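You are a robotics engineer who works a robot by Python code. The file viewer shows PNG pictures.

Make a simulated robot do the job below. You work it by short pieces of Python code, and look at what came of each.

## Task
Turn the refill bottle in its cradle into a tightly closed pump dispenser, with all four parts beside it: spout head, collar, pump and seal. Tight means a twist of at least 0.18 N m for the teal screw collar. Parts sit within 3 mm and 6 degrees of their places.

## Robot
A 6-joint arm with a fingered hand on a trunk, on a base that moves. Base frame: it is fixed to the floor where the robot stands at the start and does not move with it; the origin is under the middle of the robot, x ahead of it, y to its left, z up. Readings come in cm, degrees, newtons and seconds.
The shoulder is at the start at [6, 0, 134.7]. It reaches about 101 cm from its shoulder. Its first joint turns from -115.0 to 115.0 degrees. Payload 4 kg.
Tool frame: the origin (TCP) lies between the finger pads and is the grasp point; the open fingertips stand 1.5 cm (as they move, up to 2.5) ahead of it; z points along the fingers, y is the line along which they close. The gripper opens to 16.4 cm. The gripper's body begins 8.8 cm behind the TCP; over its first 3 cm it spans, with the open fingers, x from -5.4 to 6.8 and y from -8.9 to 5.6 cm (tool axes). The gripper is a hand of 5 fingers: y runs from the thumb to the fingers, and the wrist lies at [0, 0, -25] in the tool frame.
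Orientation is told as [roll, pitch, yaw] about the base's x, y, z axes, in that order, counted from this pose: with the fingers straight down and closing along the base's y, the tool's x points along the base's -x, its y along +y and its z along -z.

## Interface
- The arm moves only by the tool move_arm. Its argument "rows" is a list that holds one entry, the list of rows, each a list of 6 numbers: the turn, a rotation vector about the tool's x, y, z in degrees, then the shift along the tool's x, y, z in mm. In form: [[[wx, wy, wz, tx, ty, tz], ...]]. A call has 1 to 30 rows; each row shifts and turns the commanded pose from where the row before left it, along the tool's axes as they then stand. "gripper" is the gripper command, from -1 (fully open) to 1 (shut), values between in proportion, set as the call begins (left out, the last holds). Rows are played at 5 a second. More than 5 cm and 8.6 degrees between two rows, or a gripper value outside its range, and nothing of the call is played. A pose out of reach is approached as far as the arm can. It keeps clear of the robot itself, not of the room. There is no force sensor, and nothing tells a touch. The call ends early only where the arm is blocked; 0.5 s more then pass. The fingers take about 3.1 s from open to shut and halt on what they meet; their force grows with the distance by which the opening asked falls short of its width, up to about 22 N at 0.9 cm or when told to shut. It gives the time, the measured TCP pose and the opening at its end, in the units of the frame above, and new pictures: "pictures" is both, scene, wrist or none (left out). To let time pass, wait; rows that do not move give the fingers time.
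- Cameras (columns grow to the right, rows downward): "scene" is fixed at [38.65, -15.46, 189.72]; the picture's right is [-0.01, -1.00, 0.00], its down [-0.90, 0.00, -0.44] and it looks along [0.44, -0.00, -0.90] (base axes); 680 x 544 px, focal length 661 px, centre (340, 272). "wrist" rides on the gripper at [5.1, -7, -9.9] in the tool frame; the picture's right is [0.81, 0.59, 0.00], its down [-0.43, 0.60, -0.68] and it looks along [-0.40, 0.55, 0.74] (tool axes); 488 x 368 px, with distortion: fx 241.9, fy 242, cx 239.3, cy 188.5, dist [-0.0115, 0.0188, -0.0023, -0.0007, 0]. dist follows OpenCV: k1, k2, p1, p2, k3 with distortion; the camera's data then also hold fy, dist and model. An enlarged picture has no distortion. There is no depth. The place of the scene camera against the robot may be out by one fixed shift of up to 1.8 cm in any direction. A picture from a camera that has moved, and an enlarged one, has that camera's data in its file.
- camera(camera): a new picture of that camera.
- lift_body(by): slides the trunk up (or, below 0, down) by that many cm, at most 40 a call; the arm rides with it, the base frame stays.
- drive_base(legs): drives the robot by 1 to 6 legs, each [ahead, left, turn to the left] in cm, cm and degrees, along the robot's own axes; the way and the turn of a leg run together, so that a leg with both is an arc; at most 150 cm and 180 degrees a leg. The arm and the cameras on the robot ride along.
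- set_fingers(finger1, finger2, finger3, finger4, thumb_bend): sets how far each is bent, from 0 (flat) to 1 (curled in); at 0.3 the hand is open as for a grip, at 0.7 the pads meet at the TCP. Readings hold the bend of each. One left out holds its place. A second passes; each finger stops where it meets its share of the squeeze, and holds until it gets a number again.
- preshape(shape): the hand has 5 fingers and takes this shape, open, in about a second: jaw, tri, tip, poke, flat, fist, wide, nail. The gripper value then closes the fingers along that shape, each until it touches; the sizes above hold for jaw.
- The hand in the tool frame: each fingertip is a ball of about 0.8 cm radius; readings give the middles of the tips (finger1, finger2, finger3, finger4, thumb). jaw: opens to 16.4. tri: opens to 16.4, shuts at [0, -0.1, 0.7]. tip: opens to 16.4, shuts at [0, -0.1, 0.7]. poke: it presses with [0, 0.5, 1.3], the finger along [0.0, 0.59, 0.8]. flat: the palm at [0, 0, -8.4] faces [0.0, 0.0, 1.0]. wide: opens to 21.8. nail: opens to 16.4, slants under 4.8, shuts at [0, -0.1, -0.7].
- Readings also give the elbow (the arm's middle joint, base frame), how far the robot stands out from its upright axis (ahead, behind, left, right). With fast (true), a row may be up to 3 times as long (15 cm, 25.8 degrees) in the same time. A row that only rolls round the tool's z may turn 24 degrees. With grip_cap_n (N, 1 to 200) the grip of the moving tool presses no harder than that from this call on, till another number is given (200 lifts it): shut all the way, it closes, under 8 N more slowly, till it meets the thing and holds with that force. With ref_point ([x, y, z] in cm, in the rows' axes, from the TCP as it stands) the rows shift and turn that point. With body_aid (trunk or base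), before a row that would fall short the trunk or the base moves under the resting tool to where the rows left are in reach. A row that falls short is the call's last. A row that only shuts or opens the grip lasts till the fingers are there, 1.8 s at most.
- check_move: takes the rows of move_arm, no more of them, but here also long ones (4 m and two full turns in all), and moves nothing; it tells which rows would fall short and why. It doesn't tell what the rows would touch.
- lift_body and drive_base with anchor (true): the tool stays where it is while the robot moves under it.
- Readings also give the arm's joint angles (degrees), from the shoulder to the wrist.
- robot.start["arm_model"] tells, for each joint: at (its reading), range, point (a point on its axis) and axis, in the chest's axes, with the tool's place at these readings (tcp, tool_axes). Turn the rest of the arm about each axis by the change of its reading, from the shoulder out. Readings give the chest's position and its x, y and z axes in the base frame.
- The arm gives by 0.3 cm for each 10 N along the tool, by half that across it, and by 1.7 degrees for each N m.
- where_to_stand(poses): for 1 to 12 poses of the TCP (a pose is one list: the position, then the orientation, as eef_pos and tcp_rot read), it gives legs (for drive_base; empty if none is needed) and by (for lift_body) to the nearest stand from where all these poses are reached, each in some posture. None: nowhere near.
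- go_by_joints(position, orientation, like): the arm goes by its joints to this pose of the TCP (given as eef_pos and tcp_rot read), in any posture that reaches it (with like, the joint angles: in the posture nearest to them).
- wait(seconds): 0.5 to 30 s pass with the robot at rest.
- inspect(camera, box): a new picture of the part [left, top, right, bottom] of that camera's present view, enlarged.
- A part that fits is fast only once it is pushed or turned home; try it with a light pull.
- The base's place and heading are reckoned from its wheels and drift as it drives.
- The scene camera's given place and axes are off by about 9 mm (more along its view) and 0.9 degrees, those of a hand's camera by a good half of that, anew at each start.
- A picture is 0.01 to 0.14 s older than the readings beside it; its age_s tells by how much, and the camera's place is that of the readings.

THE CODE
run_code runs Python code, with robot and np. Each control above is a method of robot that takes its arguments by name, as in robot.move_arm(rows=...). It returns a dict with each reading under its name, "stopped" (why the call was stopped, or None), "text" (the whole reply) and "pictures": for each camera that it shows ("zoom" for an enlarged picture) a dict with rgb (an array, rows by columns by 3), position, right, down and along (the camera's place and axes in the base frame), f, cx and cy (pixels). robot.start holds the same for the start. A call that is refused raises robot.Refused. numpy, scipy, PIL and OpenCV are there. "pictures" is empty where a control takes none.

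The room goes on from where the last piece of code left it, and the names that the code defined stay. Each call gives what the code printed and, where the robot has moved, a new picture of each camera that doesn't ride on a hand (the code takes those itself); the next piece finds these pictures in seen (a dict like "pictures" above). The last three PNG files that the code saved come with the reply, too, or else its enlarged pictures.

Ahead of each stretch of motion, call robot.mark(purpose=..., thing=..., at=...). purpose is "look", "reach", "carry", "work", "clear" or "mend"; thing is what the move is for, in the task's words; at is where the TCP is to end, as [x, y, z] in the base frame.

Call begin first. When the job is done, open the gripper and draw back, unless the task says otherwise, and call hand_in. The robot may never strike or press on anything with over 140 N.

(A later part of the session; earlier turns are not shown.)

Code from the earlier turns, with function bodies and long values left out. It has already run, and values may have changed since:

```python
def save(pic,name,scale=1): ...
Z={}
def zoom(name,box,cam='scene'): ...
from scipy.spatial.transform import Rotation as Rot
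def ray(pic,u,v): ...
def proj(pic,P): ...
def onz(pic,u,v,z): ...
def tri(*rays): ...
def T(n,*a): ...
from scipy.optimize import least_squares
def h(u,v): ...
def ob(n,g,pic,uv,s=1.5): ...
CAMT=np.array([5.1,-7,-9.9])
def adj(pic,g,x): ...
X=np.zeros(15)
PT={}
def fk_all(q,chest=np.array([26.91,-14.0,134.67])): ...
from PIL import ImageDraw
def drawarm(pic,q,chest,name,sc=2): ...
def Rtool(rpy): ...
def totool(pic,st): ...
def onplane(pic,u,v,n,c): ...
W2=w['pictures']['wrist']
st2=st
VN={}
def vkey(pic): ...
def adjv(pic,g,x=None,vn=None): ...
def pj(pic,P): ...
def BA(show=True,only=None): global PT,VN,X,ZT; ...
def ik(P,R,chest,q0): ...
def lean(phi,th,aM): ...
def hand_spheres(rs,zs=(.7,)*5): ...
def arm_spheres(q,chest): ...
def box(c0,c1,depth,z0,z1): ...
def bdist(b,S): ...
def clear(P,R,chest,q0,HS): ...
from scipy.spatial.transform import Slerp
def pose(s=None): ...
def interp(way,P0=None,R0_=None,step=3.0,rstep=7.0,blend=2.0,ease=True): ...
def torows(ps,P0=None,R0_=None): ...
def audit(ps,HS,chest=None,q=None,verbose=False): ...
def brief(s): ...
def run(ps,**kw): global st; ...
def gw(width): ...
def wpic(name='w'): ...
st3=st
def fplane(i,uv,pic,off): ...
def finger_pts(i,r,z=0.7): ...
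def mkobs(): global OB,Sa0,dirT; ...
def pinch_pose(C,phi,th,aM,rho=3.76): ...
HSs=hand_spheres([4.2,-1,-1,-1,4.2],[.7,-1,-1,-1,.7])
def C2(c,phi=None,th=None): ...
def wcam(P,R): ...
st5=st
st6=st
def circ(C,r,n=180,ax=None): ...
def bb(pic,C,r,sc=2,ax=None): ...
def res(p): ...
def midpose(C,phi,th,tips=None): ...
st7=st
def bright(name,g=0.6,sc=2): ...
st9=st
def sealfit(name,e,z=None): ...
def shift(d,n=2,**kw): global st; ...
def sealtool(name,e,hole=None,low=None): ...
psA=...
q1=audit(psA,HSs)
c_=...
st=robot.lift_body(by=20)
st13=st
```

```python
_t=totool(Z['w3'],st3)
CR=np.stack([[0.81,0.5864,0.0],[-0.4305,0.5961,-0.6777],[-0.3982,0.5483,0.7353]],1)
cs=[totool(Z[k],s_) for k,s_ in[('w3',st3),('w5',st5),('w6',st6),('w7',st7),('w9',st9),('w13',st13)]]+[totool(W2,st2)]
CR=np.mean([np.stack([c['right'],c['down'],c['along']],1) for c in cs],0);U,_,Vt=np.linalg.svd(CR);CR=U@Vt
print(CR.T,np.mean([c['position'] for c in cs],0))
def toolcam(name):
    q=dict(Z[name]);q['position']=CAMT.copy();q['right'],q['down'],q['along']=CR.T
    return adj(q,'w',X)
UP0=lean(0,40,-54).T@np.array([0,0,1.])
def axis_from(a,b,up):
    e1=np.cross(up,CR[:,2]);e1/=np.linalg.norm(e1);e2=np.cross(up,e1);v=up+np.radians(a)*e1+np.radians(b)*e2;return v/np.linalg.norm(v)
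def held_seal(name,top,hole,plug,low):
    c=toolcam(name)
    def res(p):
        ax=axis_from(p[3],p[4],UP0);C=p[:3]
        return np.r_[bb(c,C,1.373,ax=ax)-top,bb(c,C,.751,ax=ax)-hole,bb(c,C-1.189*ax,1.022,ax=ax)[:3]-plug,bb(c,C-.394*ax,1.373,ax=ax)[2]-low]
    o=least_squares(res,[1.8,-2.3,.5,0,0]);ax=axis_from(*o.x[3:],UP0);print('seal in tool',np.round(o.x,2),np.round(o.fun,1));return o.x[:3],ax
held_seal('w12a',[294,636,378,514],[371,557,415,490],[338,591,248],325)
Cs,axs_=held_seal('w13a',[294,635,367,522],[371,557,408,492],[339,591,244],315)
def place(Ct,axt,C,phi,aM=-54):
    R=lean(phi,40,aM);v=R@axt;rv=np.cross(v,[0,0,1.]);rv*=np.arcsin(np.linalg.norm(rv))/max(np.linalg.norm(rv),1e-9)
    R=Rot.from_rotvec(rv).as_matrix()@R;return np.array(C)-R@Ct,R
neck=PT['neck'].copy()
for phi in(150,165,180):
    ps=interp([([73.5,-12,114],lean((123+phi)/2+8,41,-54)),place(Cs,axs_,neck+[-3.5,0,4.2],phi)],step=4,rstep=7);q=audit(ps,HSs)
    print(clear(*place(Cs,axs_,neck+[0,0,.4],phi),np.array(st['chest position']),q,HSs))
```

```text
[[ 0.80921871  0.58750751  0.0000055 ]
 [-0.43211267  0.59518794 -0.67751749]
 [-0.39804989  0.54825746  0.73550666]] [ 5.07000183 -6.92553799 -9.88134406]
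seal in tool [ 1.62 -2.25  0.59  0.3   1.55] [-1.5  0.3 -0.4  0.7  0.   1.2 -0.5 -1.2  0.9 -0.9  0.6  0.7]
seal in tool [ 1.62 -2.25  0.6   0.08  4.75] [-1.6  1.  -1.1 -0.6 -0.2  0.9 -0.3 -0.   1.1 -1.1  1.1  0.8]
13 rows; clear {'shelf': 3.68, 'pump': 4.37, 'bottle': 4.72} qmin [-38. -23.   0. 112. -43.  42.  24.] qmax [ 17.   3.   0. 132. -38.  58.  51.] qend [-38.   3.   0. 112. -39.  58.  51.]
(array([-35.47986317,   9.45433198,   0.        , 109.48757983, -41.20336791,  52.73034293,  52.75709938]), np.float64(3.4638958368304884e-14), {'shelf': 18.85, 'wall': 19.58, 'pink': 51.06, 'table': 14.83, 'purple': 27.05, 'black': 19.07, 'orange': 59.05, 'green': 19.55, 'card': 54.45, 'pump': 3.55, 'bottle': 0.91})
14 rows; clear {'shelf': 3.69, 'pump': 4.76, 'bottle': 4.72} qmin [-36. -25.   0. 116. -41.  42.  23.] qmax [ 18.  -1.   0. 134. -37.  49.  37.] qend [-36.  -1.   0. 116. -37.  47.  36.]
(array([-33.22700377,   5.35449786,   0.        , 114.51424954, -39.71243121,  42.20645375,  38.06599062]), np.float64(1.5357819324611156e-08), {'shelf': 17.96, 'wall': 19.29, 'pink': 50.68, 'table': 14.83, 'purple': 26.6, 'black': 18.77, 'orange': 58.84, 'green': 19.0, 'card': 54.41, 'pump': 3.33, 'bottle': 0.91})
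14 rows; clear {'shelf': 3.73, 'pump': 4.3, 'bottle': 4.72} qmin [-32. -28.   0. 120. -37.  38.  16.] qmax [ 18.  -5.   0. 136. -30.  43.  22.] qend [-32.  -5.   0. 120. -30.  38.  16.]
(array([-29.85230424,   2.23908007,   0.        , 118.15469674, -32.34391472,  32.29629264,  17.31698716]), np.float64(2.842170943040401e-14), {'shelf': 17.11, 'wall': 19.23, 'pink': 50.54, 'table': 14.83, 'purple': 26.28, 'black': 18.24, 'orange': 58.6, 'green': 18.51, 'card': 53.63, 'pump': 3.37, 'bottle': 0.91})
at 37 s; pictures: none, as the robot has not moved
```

```python
ps=interp([([76,-25,111.5],lean(112,39,-54)),([76.5,-8,111],lean(118,38,-54)),place(Cs,axs_,neck+[-2.5,0.5,3.6],140)],step=4,rstep=7);q=audit(ps,HSs,verbose=True)
```

```text
[ 75.  -37.9 115.4] [ 16. -13.   0. 123. -39.  44.  28.] 0.0 {'shelf': 3.24}
[ 75.3 -34.1 114.2] [ 10. -13.   0. 124. -42.  49.  38.] 0.0 {'shelf': 3.15}
[ 75.6 -30.4 113.1] [  3. -11.   0. 123. -44.  54.  47.] 0.0 {'shelf': 3.27}
[ 75.9 -26.5 112.1] [ -3.  -9.   0. 123. -44.  59.  55.] 0.0 {'shelf': 3.26}
[ 76.1 -22.7 111.5] [ -9.  -7.   0. 122. -43.  62.  60.] 0.0 {'shelf': 3.37}
[ 76.2 -18.7 111.3] [-14.  -6.   0. 121. -43.  65.  63.] 0.0 {'shelf': 3.62}
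[ 76.3 -14.7 111.2] [-20.  -5.   0. 120. -42.  67.  65.] 0.0 {}
[ 76.5 -10.8 111.1] [-25.  -3.   0. 118. -41.  69.  68.] 0.0 {'pump': 3.6}
[ 77.   -6.9 110.8] [-29.  -0.   0. 115. -41.  70.  69.] 0.0 {'pump': 2.16}
[ 77.9  -3.1 110.5] [-32.   2.   0. 113. -40.  69.  67.] 0.0 {'pump': 1.57}
[ 79.    0.7 110.1] [-35.   4.   0. 111. -40.  67.  64.] 0.0 {'pump': 3.92}
[ 80.1   4.5 109.7] [-38.   7.   0. 108. -39.  65.  62.] 0.0 {}
[ 80.7   6.4 109.5] [-39.   8.   0. 106. -39.  64.  60.] 0.0 {}
13 rows; clear {'shelf': 3.15, 'pump': 1.57, 'bottle': 4.12} qmin [-39. -13.   0. 106. -44.  44.  28.] qmax [ 16.   8.   0. 124. -39.  70.  69.] qend [-39.   8.   0. 106. -39.  64.  60.]
at 37 s; pictures: none, as the robot has not moved
```

```python
ps=interp([([75.6,-25,112],lean(112,39,-54)),([76,-4,112],lean(119,38,-54)),place(Cs,axs_,neck+[-2.5,0.5,3.6],140)],step=4,rstep=7);q=audit(ps,HSs)
robot.mark(purpose='carry',thing='seal',at=np.round(ps[-1][0],1).tolist())
run(ps);st14=st
wpic('w14');zoom('w14a',[150,20,330,155],'wrist');bright('w14a',.8);zoom('s14',[120,190,290,326])
```

```text
14 rows; clear {'shelf': 3.24, 'pump': 2.99, 'bottle': 4.12} qmin [-39. -13.   0. 106. -44.  44.  28.] qmax [ 17.   8.   0. 124. -39.  74.  71.] qend [-39.   8.   0. 106. -39.  64.  60.]
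{'time': 41.0, 'eef_pos': [80.88, 6.37, 109.41], 'tcp_rot': [29.7, -19.9, -99.6], 'grip_width': 2.71, 'bend': [0.56, 1.0, 0.79, 0.79, 0.57], 'joint angles': [-38.3, 7.9, 0.0, 106.5, -39.0, 63.8, 59.9], 'chest position': [26.8, -13.74, 108.71], 'stopped': None}
tips [[3.5, -1.13, 0.64], [-1.24, -1.73, -4.69], [0.74, 0.46, -1.07], [0.45, -0.81, -1.21], [-0.02, -3.4, 0.64]]
err [ 0.21 -0.05 -0.08] [-0.12  0.13 -0.3 ]
w14a {'position': array([ 71.25,  14.61, 112.7 ]), 'right': array([ 0.6464,  0.763 , -0.0003]), 'down': array([ 0.1608, -0.1359,  0.9776]), 'along': array([ 0.7459, -0.6319, -0.2105]), 'f': np.float64(655.3), 'cx': np.float64(241.8), 'cy': np.float64(458.7), 'age_s': np.float64(0.022), 'rgb': (372, 488, 3)}
s14 {'position': array([ 38.65, -15.46, 189.72]), 'right': array([-0.005, -1.   ,  0.   ]), 'down': array([-0.8999,  0.0045, -0.436 ]), 'along': array([ 0.436 , -0.0022, -0.8999]), 'f': np.float64(2643.8), 'cx': np.float64(880.0), 'cy': np.float64(328.0), 'age_s': np.float64(0.037), 'rgb': (544, 680, 3)}
at 41 s; pictures: scene, w14.png, w14a.png, s14.png
```

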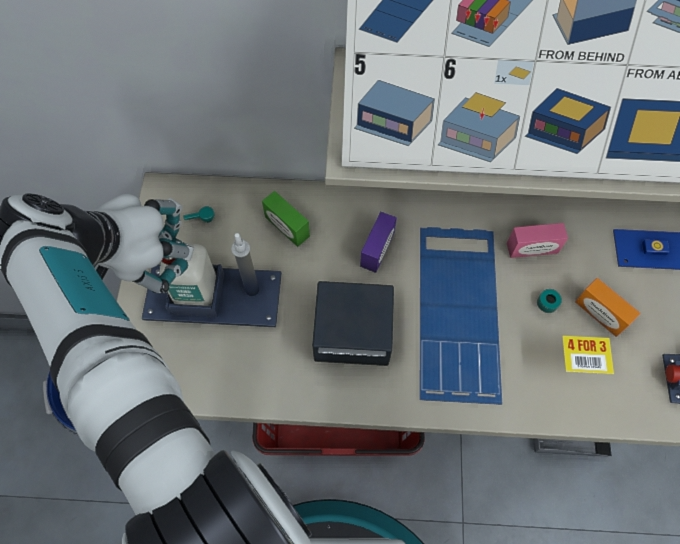

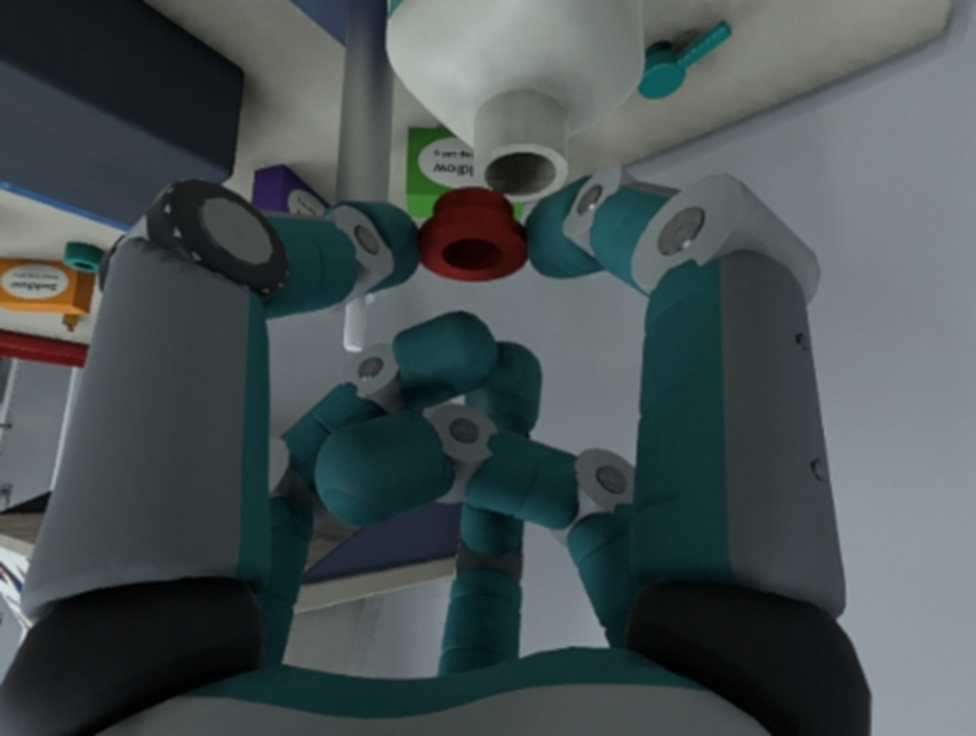

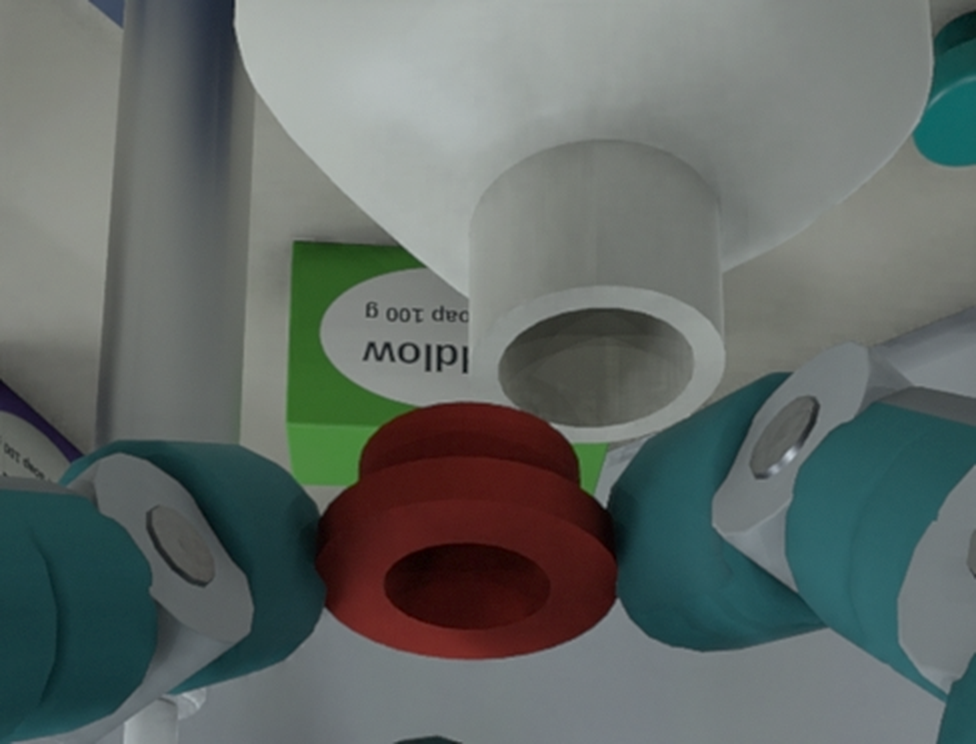

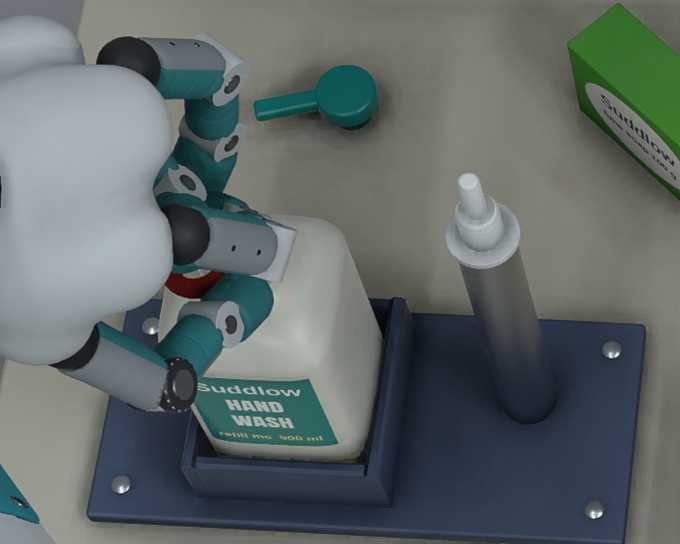

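```python
Cs,axs_=held_seal('w14a',[318,618,499,660],[384,551,542,630],[359,580,401],457)
ob('neck','w',Z['w14a'],h(596,370.5),1.0);ob('tip','w',Z['w14'],h(354,347),.7);ob('spout','w',Z['w14'],h(661,80),.7)
BA(only=['neck','tip','spout','collar'])
Wa=adjv(Z['w14a'],'w');Sa=adjv(Z['a'],'s')
def res(p):
    return np.r_[bb(Wa,p[:3],p[3])-[468,725,285,443],bb(Wa,p[:3],p[4])-[498,694,307,428],np.diff(bb(Sa,p[:3],p[3],1))[[0,2]]-[117,103],np.diff(bb(Sa,p[:3],p[4],1))[[0,2]]-[89,79],(p[:3]-PT['neck'])/.15]
o=least_squares(res,np.r_[PT['neck'],1.45,1.1]);print(np.round(o.x,3),np.round(o.fun,1));NK=o.x
print('view off',VN[vkey(Z['w14a'])])
def truepose(name):
    q=Z[name];Rm=np.stack([q['right'],q['down'],q['along']],1);U,_,Vt=np.linalg.svd(Rm);R=U@Vt@CR.T
    return np.array(q['position'])-R@CAMT,R
print(truepose('w14a')[0],pose()[0])
```

```text
seal in tool [ 1.63 -2.25  0.67 -0.32  9.52] [-2.3  1.7 -0.4 -0.3  1.  -0.4 -0.2 -0.9  0.8 -0.8  1.9 -0.2]
X [-0.95 -0.32 -0.85 -0.14  0.09 -0.26  0.35  0.12 -0.21 -0.4  -0.8   0.09  0.16 -0.29  0.21] 
sd [0.28 0.33 0.29 0.15 0.17 0.15 0.1  0.12 0.11 0.13 0.19 0.12 0.16 0.23 0.15] table 88.1 0.13 cost 17.5
collar [ 80.49 -50.6   89.96] [0.1  0.1  0.22] [[0.0, 0.1], [-0.1, 0.2]]
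neck [ 81.9    7.36 103.96] [0.16 0.16 0.14] [[-0.0, -0.3], [-0.2, 0.4], [0.2, -0.0], [-0.2, -0.3]]
tip [ 82.54  -1.68 107.56] [0.12 0.15 0.14] [[0.1, 0.0], [0.4, -0.0], [0.0, -0.2], [0.2, 0.2]]
spout [96.81  6.96 89.88] [0.19 0.17 0.19] [[-0.1, 0.1], [-0.2, 0.9], [-0.0, -0.8], [-0.0, 0.4]]
[ 81.803   7.43  104.061   1.398   1.068] [-0.  -0.1  0.5 -0.2 -0.   0.1  0.4 -0.8  0.2  0.4  0.6  0.  -0.6  0.4  0.7]
view off [-0.01393635 -0.02587138 -0.00685263 -0.01191042 -0.0057911  -0.00686881]
[ 80.99434067   6.33530684 109.60205261] [ 80.88   6.37 109.41]
at 41 s; pictures: none, as the robot has not moved
```

```python
def in_tool(name,Pw):
    # a point fitted with adjv(Z[name]) expressed in the tool frame of that picture
    a=adjv(Z[name],'w');t=toolcam(name)
    Ra=np.stack([a['right'],a['down'],a['along']],1);Rt=np.stack([t['right'],t['down'],t['along']],1)
    return t['position']+Rt@Ra.T@(np.array(Pw)-a['position'])
def rot_between(a,b):
    v=np.cross(a,b);s_=np.linalg.norm(v);return Rot.from_rotvec(v/max(s_,1e-12)*np.arctan2(s_,a@b)).as_matrix()
def aim(Ct,axt,Nt,dz):
    P,R=pose();R2=rot_between(R@axt,np.array([0,0,1.]))@R
    return P+R@Nt+[0,0,dz]-R2@Ct,R2
Nt=in_tool('w14a',NK[:3]);axp=axis_from(-0.3,11.3,UP0)
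g=aim(Cs+[0,0,.02],axp,Nt,1.55)
ps=interp([(g[0]+[-.5,0,.7],g[1]),g],step=1.2,rstep=3,blend=1.5);audit(ps,HSs)
robot.mark(purpose='carry',thing='seal',at=np.round(ps[-1][0],1).tolist())
run(ps);st15=st
zoom('w15a',[175,45,305,150],'wrist');bright('w15a',.8);zoom('s15',[140,205,253,295])
```

```text
4 rows; clear {'pump': 4.58, 'bottle': 2.26} qmin [-37.   9.   0. 102. -37.  61.  52.] qmax [-34.  13.   0. 105. -32.  63.  58.] qend [-34.  13.   0. 102. -32.  61.  52.]
{'time': 42.3, 'eef_pos': [83.03, 6.03, 107.56], 'tcp_rot': [24.0, -16.8, -97.5], 'grip_width': 2.71, 'bend': [0.56, 1.0, 0.79, 0.79, 0.57], 'joint angles': [-33.7, 11.7, 0.0, 102.4, -32.0, 61.5, 52.3], 'chest position': [26.81, -13.74, 108.71], 'stopped': None}
tips [[3.5, -1.13, 0.64], [-1.24, -1.73, -4.69], [0.74, 0.46, -1.07], [0.45, -0.81, -1.21], [-0.02, -3.4, 0.64]]
err [-0.28 -0.11  0.2 ] [-0.1  -0.13  0.3 ]
w15a {'position': array([ 73.9 ,  13.95, 111.99]), 'right': array([ 0.6435,  0.7654, -0.0055]), 'down': array([ 0.2445, -0.1988,  0.9491]), 'along': array([ 0.7253, -0.6121, -0.3151]), 'f': np.float64(861.1), 'cx': np.float64(241.3), 'cy': np.float64(509.2), 'age_s': np.float64(0.039), 'rgb': (372, 488, 3)}
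s15 {'position': array([ 38.65, -15.46, 189.72]), 'right': array([-0.005, -1.   ,  0.   ]), 'down': array([-0.8999,  0.0045, -0.436 ]), 'along': array([ 0.436 , -0.0022, -0.8999]), 'f': np.float64(3977.4), 'cx': np.float64(1203.5), 'cy': np.float64(404.4), 'age_s': np.float64(0.021), 'rgb': (544, 680, 3)}
at 42 s; pictures: scene, w15a.png, s15.png
```

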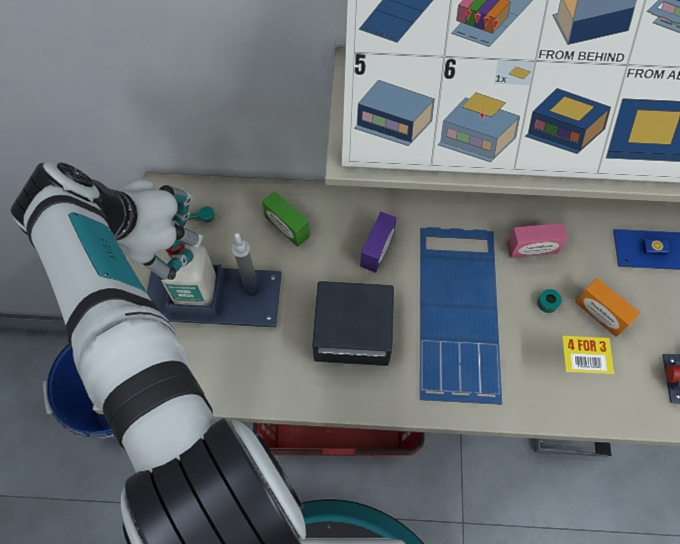

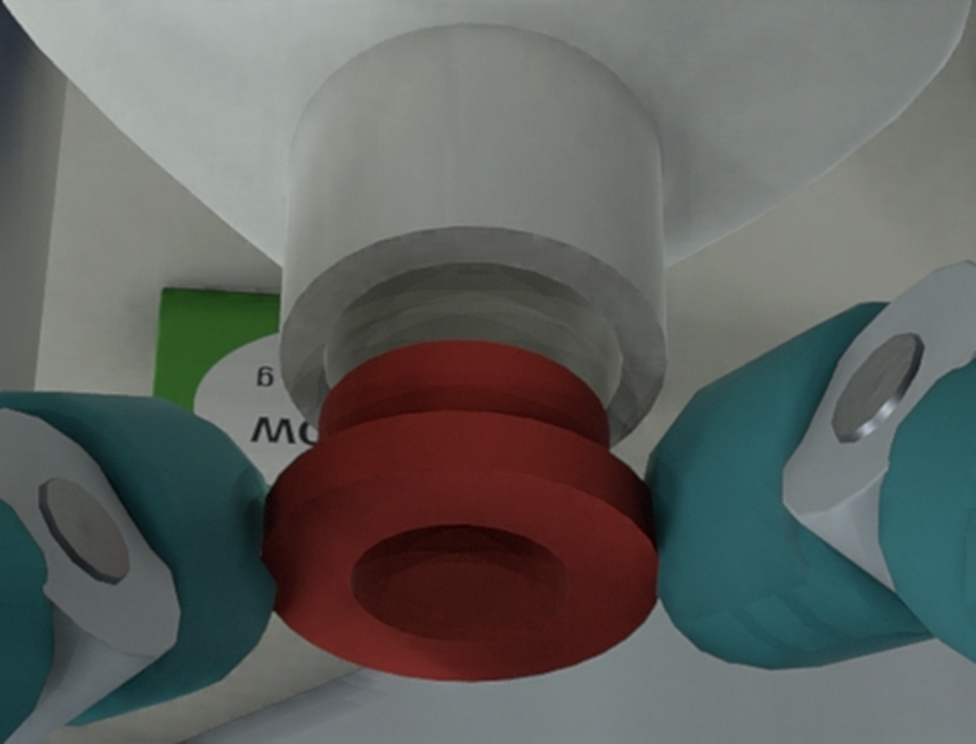

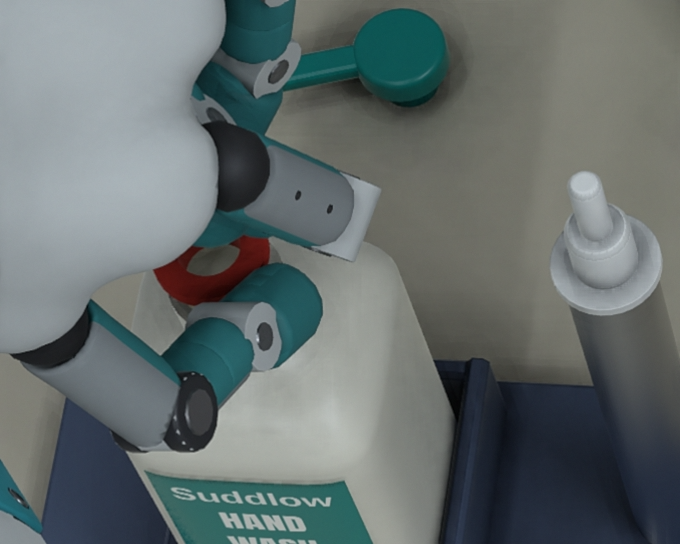

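```python
Cs,axs_=held_seal('w15a',[262,659,467,682],[351,569,524,641],[320,609,340],410)
c=toolcam('w15a');P,R=pose();up=R.T@np.array([0,0,1.])
o=least_squares(lambda p:np.r_[bb(c,p,NK[3],ax=up)[:3]-[279,668,227],bb(c,p,NK[4],ax=up)[:3]-[326,623,262]],Cs-1.5*up);Nt=o.x;print(Nt,o.fun)
print('seal top - neck',R@(Cs-Nt),'plug bottom - neck',R@(Cs-1.189*axs_-Nt),'axis',np.degrees(R@axs_))
print('neck world',P+R@Nt,truepose('w15a')[0]+truepose('w15a')[1]@Nt)
Sa=adjv(Z['s15'],'s');Nw=NK[:3];print('neck in scene',pj(Sa,Nw),'a:',pj(adjv(Z['a'],'s'),Nw))
print('pred seal top in scene',bb(Sa,PT['neck']+R@(Cs-Nt),1.373,1),bb(Sa,PT['neck']+R@(Cs-Nt),.751,1))
```

```text
seal in tool [ 1.67 -2.23  0.6  -1.1  10.35] [-1.8  1.2 -1.3 -0.5  0.3  0.2 -0.5 -0.5  0.4 -0.3  1.7  1.1]
[ 2.2477547  -2.87578717  2.15933278] [ 0.48113583  0.49982782 -0.98215596 -0.34503638 -0.63975341  1.00980988]
seal top - neck [-0.05352805 -0.05650902  1.782329  ] plug bottom - neck [-0.05486501 -0.03375303  0.59354753] axis [ 0.06442563 -1.09657019 57.28524883]
neck world [ 81.4583997    7.49122013 103.90210726] [ 81.77457211   7.42126001 103.86974077]
neck in scene [[221.54599835 281.53300165]] a: [[161.44599835 191.23300165]]
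pred seal top in scene [152.6989862  269.70545233 196.09192873 298.83602219] [179.23165529 243.23152744 219.13718426 275.33430082]
at 42 s; pictures: none, as the robot has not moved
```

```python
P,R=pose();R2=rot_between(R@axis_from(-1.1,11.3,UP0),np.array([0,0,1.]))@R
base=P+R@Cs-R2@Cs+[0.09,0.04,0]
ps=[(base+[0,0,-.25],R2),(base+[0,0,-.5],R2),(base+[0,0,-.75],R2),(base+[0,0,-1.0],R2)]
robot.mark(purpose='carry',thing='seal',at=np.round(ps[-1][0],1).tolist())
run(ps);st16=st
zoom('w16a',[175,45,305,150],'wrist');bright('w16a',.8)
```

```text
{'time': 43.4, 'eef_pos': [83.27, 6.08, 106.51], 'tcp_rot': [23.5, -17.4, -97.4], 'grip_width': 2.71, 'bend': [0.56, 1.0, 0.79, 0.79, 0.57], 'joint angles': [-33.7, 13.0, 0.0, 102.3, -32.4, 61.2, 52.6], 'chest position': [26.82, -13.74, 108.71], 'stopped': None}
tips [[3.5, -1.13, 0.64], [-1.24, -1.73, -4.69], [0.74, 0.46, -1.07], [0.45, -0.81, -1.21], [-0.02, -3.4, 0.64]]
err [ 0.13 -0.01 -0.04] [-0.03 -0.09 -0.05]
w16a {'position': array([ 74.21,  14.  , 111.06]), 'right': array([ 0.643 ,  0.7656, -0.0191]), 'down': array([ 0.2537, -0.1894,  0.9485]), 'along': array([ 0.7226, -0.6147, -0.316 ]), 'f': np.float64(861.1), 'cx': np.float64(241.3), 'cy': np.float64(509.2), 'age_s': np.float64(0.023), 'rgb': (372, 488, 3)}
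at 43 s; pictures: scene, w16a.png
```

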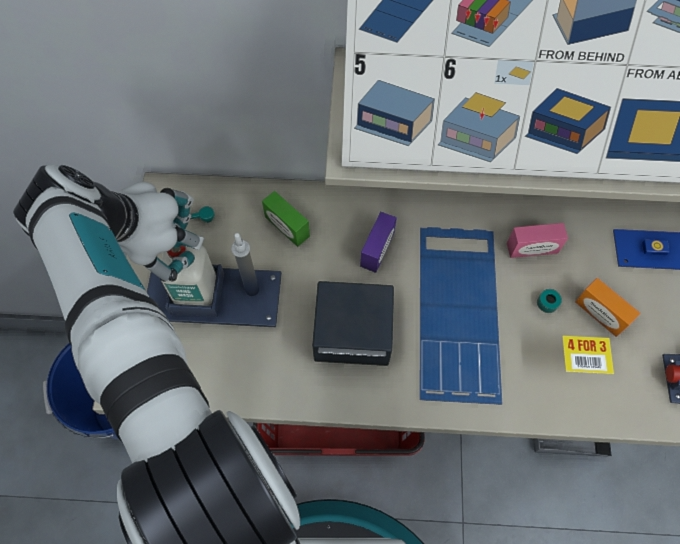

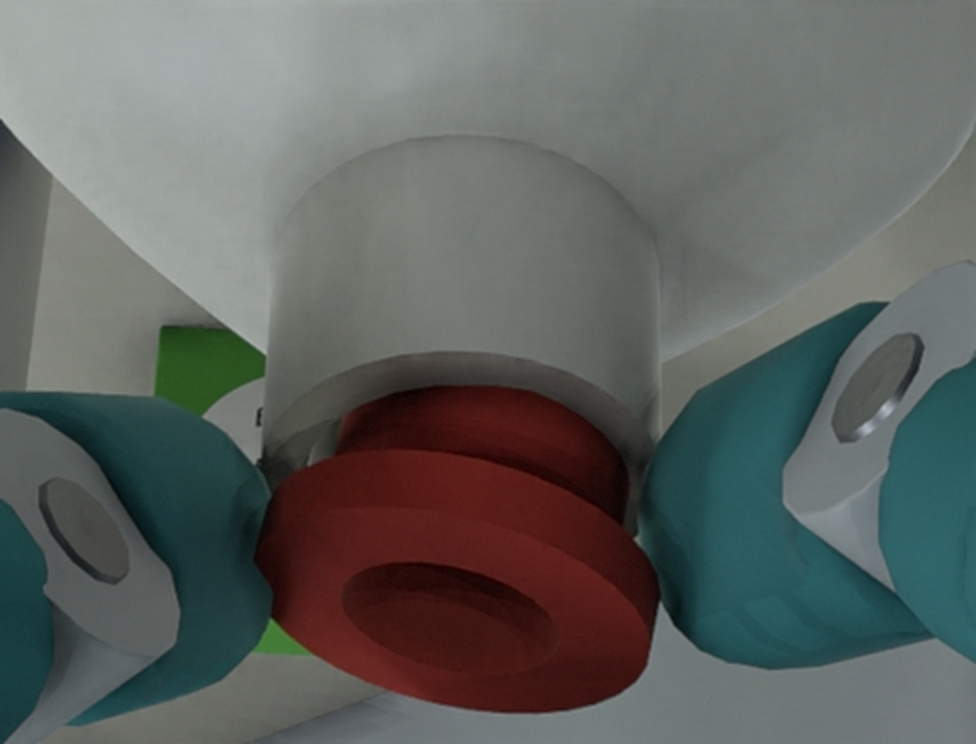

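```python
def edge_res(c,C,r,ax,pts,sc=2):
    u=(pj(c,circ(C,r,n=720,ax=ax))+.5)*sc-.5;pts=np.array(pts,float)
    d=np.linalg.norm(u[None]-pts[:,None],axis=2);i=d.argmin(1);t=u[(i+1)%720]-u[i-1];t/=np.linalg.norm(t,axis=1)[:,None]
    e=pts-u[i];return e[:,0]*t[:,1]-e[:,1]*t[:,0]
c=toolcam('w16a');P,R=pose();up=R.T@np.array([0,0,1.])
def res(p):
    ax=axis_from(p[3],p[4],UP0);C=p[:3]
    return np.r_[edge_res(c,C,1.373,ax,[(256,565),(300,635),(400,692),(520,713),(600,701),(648,655),(400,507),(300,520)]),edge_res(c,C,.751,ax,[(341,600),(420,561),(520,589),(557,632),(480,676)]),edge_res(c,C-.394*ax,1.373,ax,[(400,449),(300,468),(560,484),(620,524)])]
o=least_squares(res,np.r_[Cs,-12,11]);o2=least_squares(res,np.r_[Cs,12,11]);o=min(o,o2,key=lambda z:z.cost)
C16=o.x[:3];a16=axis_from(*o.x[3:],UP0);print(o.x,np.round(o.fun,1))
o=least_squares(lambda p:np.r_[edge_res(c,p,NK[3],up,[(460,351),(350,370),(580,376),(280,428),(650,445)]),bb(c,p,NK[3],ax=up)[:2]-[263,665]],Cs-.8*up);N16=o.x;print(N16,np.round(o.fun,1))
rt=R@c['right'];fw=np.cross(rt,[0,0,1.]);fw*=np.sign(fw@(R@c['along']))
B=np.array([rt,fw,[0,0,1]]);print('right,fwd,up: top',B@R@(C16-N16),'plug',B@R@(C16-1.189*a16-N16),'axis',np.degrees(B@R@a16))
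```

```text
[  1.5562957   -2.17243123   0.34197409 -11.77305935   7.96909518] [ 1.3  4.4 -0.3 -0.3  0.7  1.   1.5  2.5 -3.2  0.9 -0.3  1.5 -3.7 -0.1 -2.  -2.9 -1.3]
[ 1.9024422  -2.51915246  1.34509184] [-1.1 -0.9 -1.7  3.2  4.4  1.9 -2.8]
right,fwd,up: top [-0.0804152  -0.06083105  1.11326424] plug [ 0.15935311 -0.12792228 -0.05421402] axis [-11.554005     3.23300602  56.25868545]
at 43 s; pictures: none, as the robot has not moved
```

```python
P,R=pose();Nw=P+R@N16
R2=rot_between(R@a16,np.array([0,0,1.]))@R
bot=C16-1.189*a16
Pe=Nw+[0,0,0.08]-0.02*rt-R2@bot
sl=Slerp([0,1],Rot.from_matrix([R,R2]));b0=P+R@bot;b1=Pe+R2@bot
ps=[(b0+(b1-b0)*t-sl(t).as_matrix()@bot,sl(t).as_matrix()) for t in(.2,.5,.8,1)];audit(ps,HSs)
robot.mark(purpose='mend',thing='seal',at=np.round(ps[-1][0],1).tolist())
run(ps);st17=st
zoom('w17a',[175,45,305,150],'wrist');bright('w17a',.7);zoom('s17',[140,205,253,295])
```

```text
4 rows; clear {'pump': 4.28, 'bottle': 1.06} qmin [-36.  14.   0.  95. -36.  63.  51.] qmax [-34.  20.   0. 101. -33.  72.  52.] qend [-36.  20.   0.  95. -36.  72.  51.]
{'time': 44.7, 'eef_pos': [83.39, 6.44, 106.73], 'tcp_rot': [20.2, -27.8, -96.0], 'grip_width': 2.71, 'bend': [0.56, 1.0, 0.79, 0.79, 0.57], 'joint angles': [-36.2, 19.0, 0.0, 95.3, -35.7, 72.1, 50.6], 'chest position': [26.83, -13.72, 108.71], 'stopped': None}
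tips [[3.5, -1.13, 0.64], [-1.24, -1.73, -4.69], [0.74, 0.46, -1.07], [0.45, -0.81, -1.21], [-0.02, -3.4, 0.64]]
err [-0.07  0.09 -0.02] [ 0.05 -0.09  0.13]
w17a {'position': array([ 74.54,  15.  , 110.42]), 'right': array([ 0.6349,  0.7466, -0.1986]), 'down': array([ 0.3248, -0.0247,  0.9455]), 'along': array([ 0.7011, -0.6647, -0.2582]), 'f': np.float64(861.1), 'cx': np.float64(241.3), 'cy': np.float64(509.2), 'age_s': np.float64(0.04), 'rgb': (372, 488, 3)}
s17 {'position': array([ 38.65, -15.46, 189.72]), 'right': array([-0.005, -1.   ,  0.   ]), 'down': array([-0.8999,  0.0045, -0.436 ]), 'along': array([ 0.436 , -0.0022, -0.8999]), 'f': np.float64(3977.4), 'cx': np.float64(1203.5), 'cy': np.float64(404.4), 'age_s': np.float64(0.022), 'rgb': (544, 680, 3)}
at 45 s; pictures: scene, w17a.png, s17.png
```

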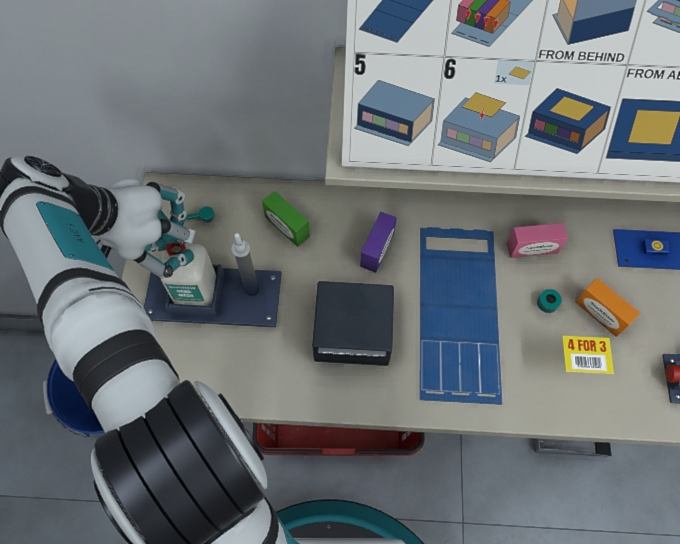

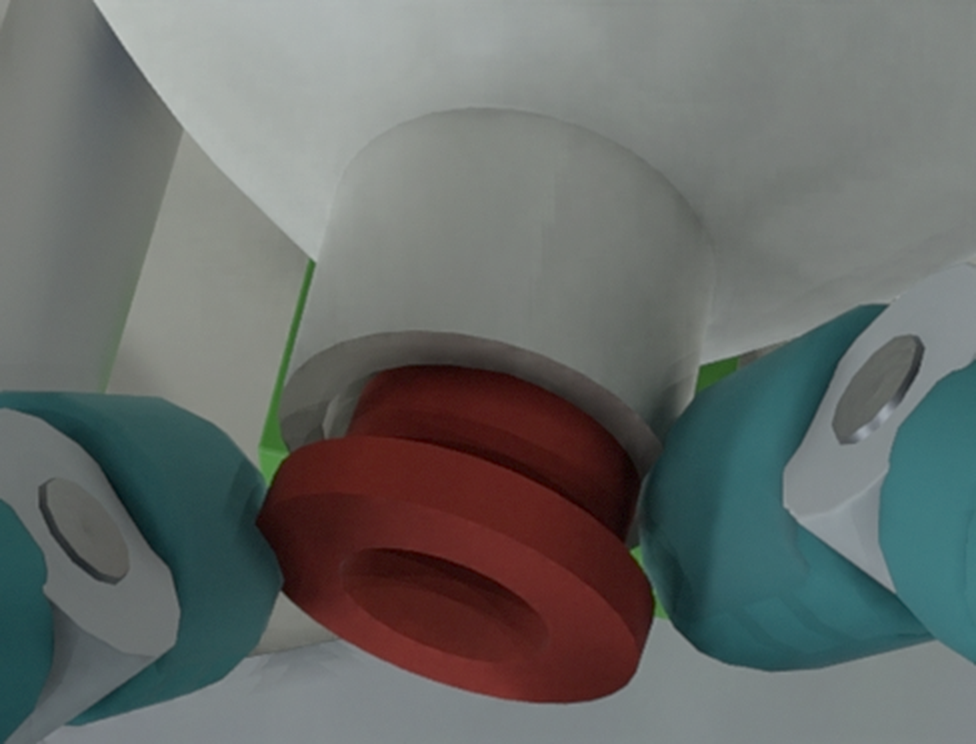

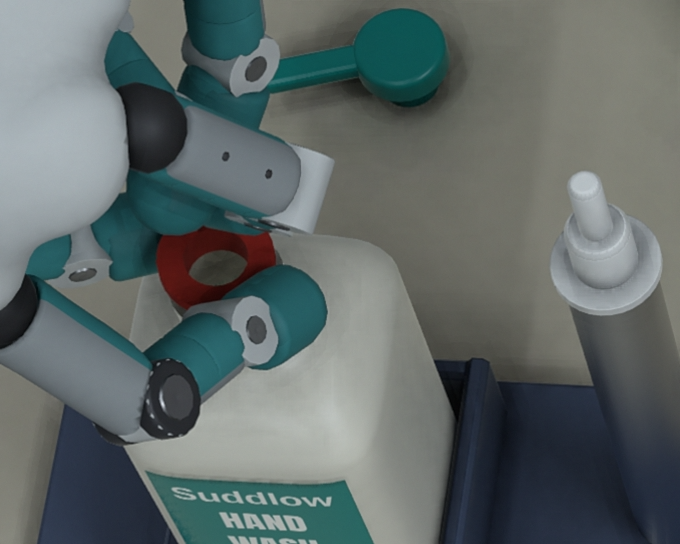

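```python
c=toolcam('w17a');P,R=pose();up=R.T@np.array([0,0,1.])
def res(p):
    ax=axis_from(p[3],p[4],UP0);C=p[:3]
    return np.r_[edge_res(c,C,1.373,ax,[(258,525),(284,593),(350,646),(450,688),(560,703),(620,688),(642,650),(400,499),(330,495),(520,540),(600,592)]),edge_res(c,C,.751,ax,[(342,580),(400,548),(480,571),(550,635),(490,664)]),edge_res(c,C-.394*ax,1.373,ax,[(380,436),(310,445),(500,463),(600,520),(645,572)])]
o=least_squares(res,np.r_[C16,-19,8]);C17=o.x[:3];a17=axis_from(*o.x[3:],UP0);print(o.x,np.round(o.fun,1))
def resn(p):
    return np.r_[edge_res(c,p[:3],NK[3],up,[(420,331),(350,339),(300,368),(280,415),(288,447),(500,342),(600,385),(660,440)]),edge_res(c,p[:3],NK[4],up,[(323,425),(345,388),(430,365),(540,388),(620,447)]),edge_res(c,p[:3]-p[3]*up,NK[3],up,[(480,107),(400,124),(600,140),(680,200),(350,163)])]
o=least_squares(resn,np.r_[N16,2.0]);N17=o.x[:3];print(o.x,np.round(o.fun,1));HN=o.x[3]
def overlay(name,c,items,g=.7):
    im=bright(name,g);d=ImageDraw.Draw(im)
    for C,r,ax,col in items:
        for x,y in (pj(c,circ(C,r,n=120,ax=ax))+.5)*2-.5: d.ellipse([x-1,y-1,x+1,y+1],fill=col)
    im.save(name+'.png')
overlay('w17a',c,[(C17,1.373,a17,'yellow'),(C17,.751,a17,'yellow'),(C17-.394*a17,1.373,a17,'yellow'),(C17-1.189*a17,1.022,a17,'lime'),(N17,NK[3],up,'blue'),(N17,NK[4],up,'cyan'),(N17-HN*up,NK[3],up,'blue')])
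rt=R@c['right'];rt[2]=0;rt/=np.linalg.norm(rt);fw=np.cross(rt,[0,0,1.]);fw*=np.sign(fw@(R@c['along']))
B=np.array([rt,fw,[0,0,1]]);print('right,fwd,up: top',B@R@(C17-N17),'plug',B@R@(C17-1.189*a17-N17),'axis',np.degrees(B@R@a17))
for t in np.array(st['fingertips'])[[0,4]]: print('tip',B@R@(t-N17))
print('neck world',P+R@N17,truepose('w17a')[0]+truepose('w17a')[1]@N17)
```

```text
[  1.56767591  -2.24663772   0.37714909 -18.0280853    5.17972846] [ 0.5  2.1 -0.8 -0.6  1.   1.4 -2.8  0.3  2.1  1.   0.6 -0.3 -0.4  0.7  1.2 -2.1 -1.6 -0.7 -2.  -0.5  1.6]
[ 2.08543881 -2.62584285  1.29512467  1.67345567] [ 0.9 -0.   1.2  1.1  1.4  1.2  1.3 -0.9 -2.4 -0.3  0.9 -0.4 -4.6 -3.4 -1.7  2.6  2.9 -0.5]
right,fwd,up: top [0.02632358 0.02905861 1.11938232] plug [ 0.14996331 -0.02641456 -0.06186996] axis [-5.95797681  2.6731528  56.9224307 ]
tip [ 2.13263037 -0.05747262  0.34103096]
tip [-1.93916425  0.19644236  1.28935356]
neck world [ 81.47328991   7.5011543  103.88015306] [ 81.72286942   7.32291879 103.8610018 ]
at 45 s; pictures: w17a.png
```

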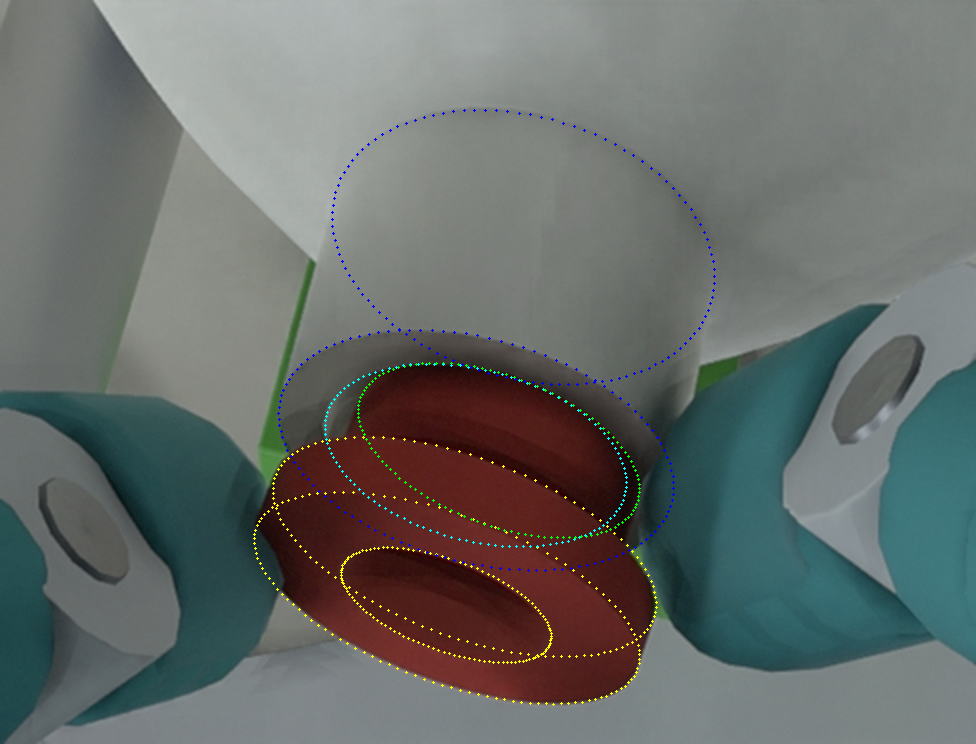

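```python
P,R=pose();Nw=P+R@N17
tgt_ax=B.T@np.array([-np.sin(np.radians(10.5)),0.0,np.cos(np.radians(10.5))])
R2=rot_between(R@a17,tgt_ax)@R
bot=C17-1.189*a17
sl=Slerp([0,1],Rot.from_matrix([R,R2]))
pts=[(0.5,[0.13,-0.01,0.04]),(1,[0.04,0.02,0.08]),(1,[-0.05,0.03,0.04])]
ps=[(Nw+B.T@np.array(b_)-sl(t).as_matrix()@bot,sl(t).as_matrix()) for t,b_ in pts]
robot.mark(purpose='mend',thing='seal',at=np.round(ps[-1][0],1).tolist())
run(ps);st18=st
zoom('w18a',[175,45,305,150],'wrist');bright('w18a',.7);zoom('s18',[140,205,253,295])
```

```text
{'time': 45.4, 'eef_pos': [83.19, 6.09, 107.01], 'tcp_rot': [25.2, -25.5, -98.8], 'grip_width': 2.65, 'bend': [0.57, 1.0, 0.79, 0.79, 0.57], 'joint angles': [-36.8, 15.9, 0.0, 99.8, -38.4, 68.1, 56.0], 'chest position': [26.81, -13.74, 108.71], 'stopped': None}
tips [[3.42, -1.06, 0.6], [-1.24, -1.73, -4.69], [0.74, 0.46, -1.07], [0.45, -0.81, -1.21], [-0.02, -3.4, 0.64]]
err [ 0.16 -0.06  0.07] [ 0.03  0.23 -0.06]
w18a {'position': array([ 73.87,  14.67, 110.18]), 'right': array([ 0.6534,  0.7472, -0.1213]), 'down': array([ 0.2427, -0.0551,  0.9685]), 'along': array([ 0.717 , -0.6623, -0.2174]), 'f': np.float64(861.1), 'cx': np.float64(241.3), 'cy': np.float64(509.2), 'age_s': np.float64(0.024), 'rgb': (372, 488, 3)}
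s18 {'position': array([ 38.65, -15.46, 189.72]), 'right': array([-0.005, -1.   ,  0.   ]), 'down': array([-0.8999,  0.0045, -0.436 ]), 'along': array([ 0.436 , -0.0022, -0.8999]), 'f': np.float64(3977.4), 'cx': np.float64(1203.5), 'cy': np.float64(404.4), 'age_s': np.float64(0.039), 'rgb': (544, 680, 3)}
at 45 s; pictures: scene, w18a.png, s18.png
```

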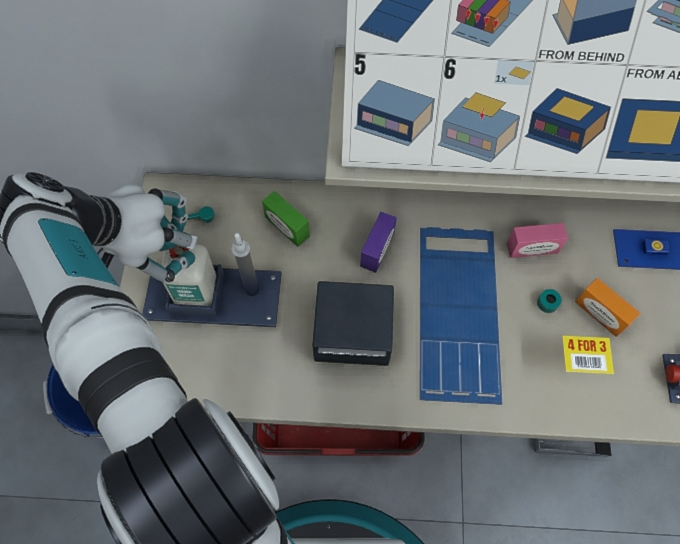

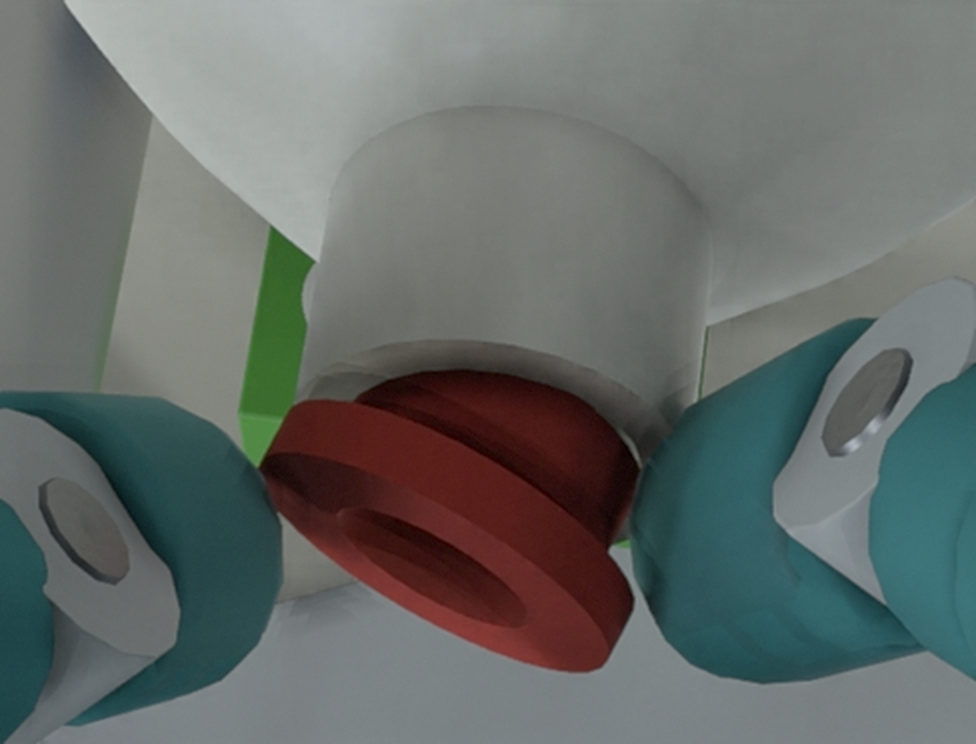

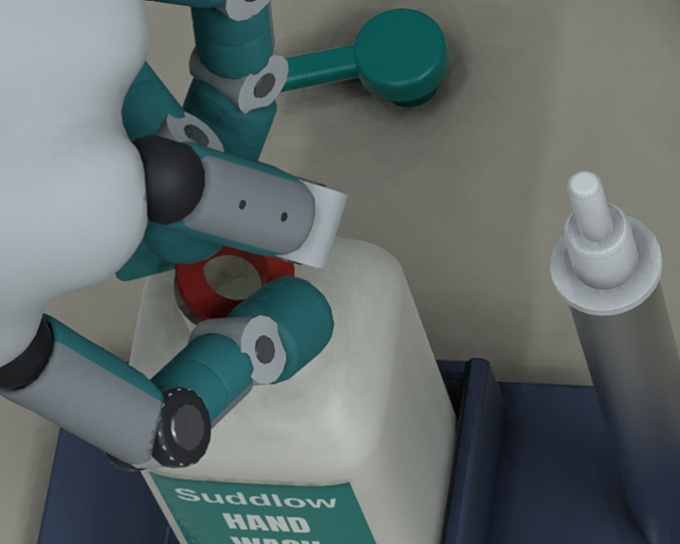

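```python
robot.mark(purpose='clear',thing='seal',at=list(st['eef_pos']))
st=robot.set_fingers(finger1=0.54,thumb_bend=0.54);brief(st);st19=st
zoom('w19a',[175,45,305,150],'wrist');bright('w19a',.7);zoom('s19',[140,205,253,295])
```

```text
{'time': 46.7, 'eef_pos': [83.21, 6.08, 107.0], 'tcp_rot': [25.3, -25.6, -98.8], 'grip_width': 3.23, 'bend': [0.55, 1.0, 0.79, 0.79, 0.54], 'joint angles': [-36.8, 16.0, 0.0, 99.7, -38.4, 68.2, 55.9], 'chest position': [26.82, -13.72, 108.71], 'stopped': None}
tips [[3.79, -1.23, 0.55], [-1.24, -1.73, -4.69], [0.74, 0.46, -1.07], [0.45, -0.81, -1.21], [-0.04, -3.97, 0.63]]
w19a {'position': array([ 73.89,  14.67, 110.18]), 'right': array([ 0.6532,  0.7472, -0.1229]), 'down': array([ 0.244 , -0.0541,  0.9682]), 'along': array([ 0.7168, -0.6624, -0.2176]), 'f': np.float64(861.1), 'cx': np.float64(241.3), 'cy': np.float64(509.2), 'age_s': np.float64(0.041), 'rgb': (372, 488, 3)}
s19 {'position': array([ 38.65, -15.46, 189.72]), 'right': array([-0.005, -1.   ,  0.   ]), 'down': array([-0.8999,  0.0045, -0.436 ]), 'along': array([ 0.436 , -0.0022, -0.8999]), 'f': np.float64(3977.4), 'cx': np.float64(1203.5), 'cy': np.float64(404.4), 'age_s': np.float64(0.023), 'rgb': (544, 680, 3)}
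at 47 s; pictures: scene, w19a.png, s19.png
```

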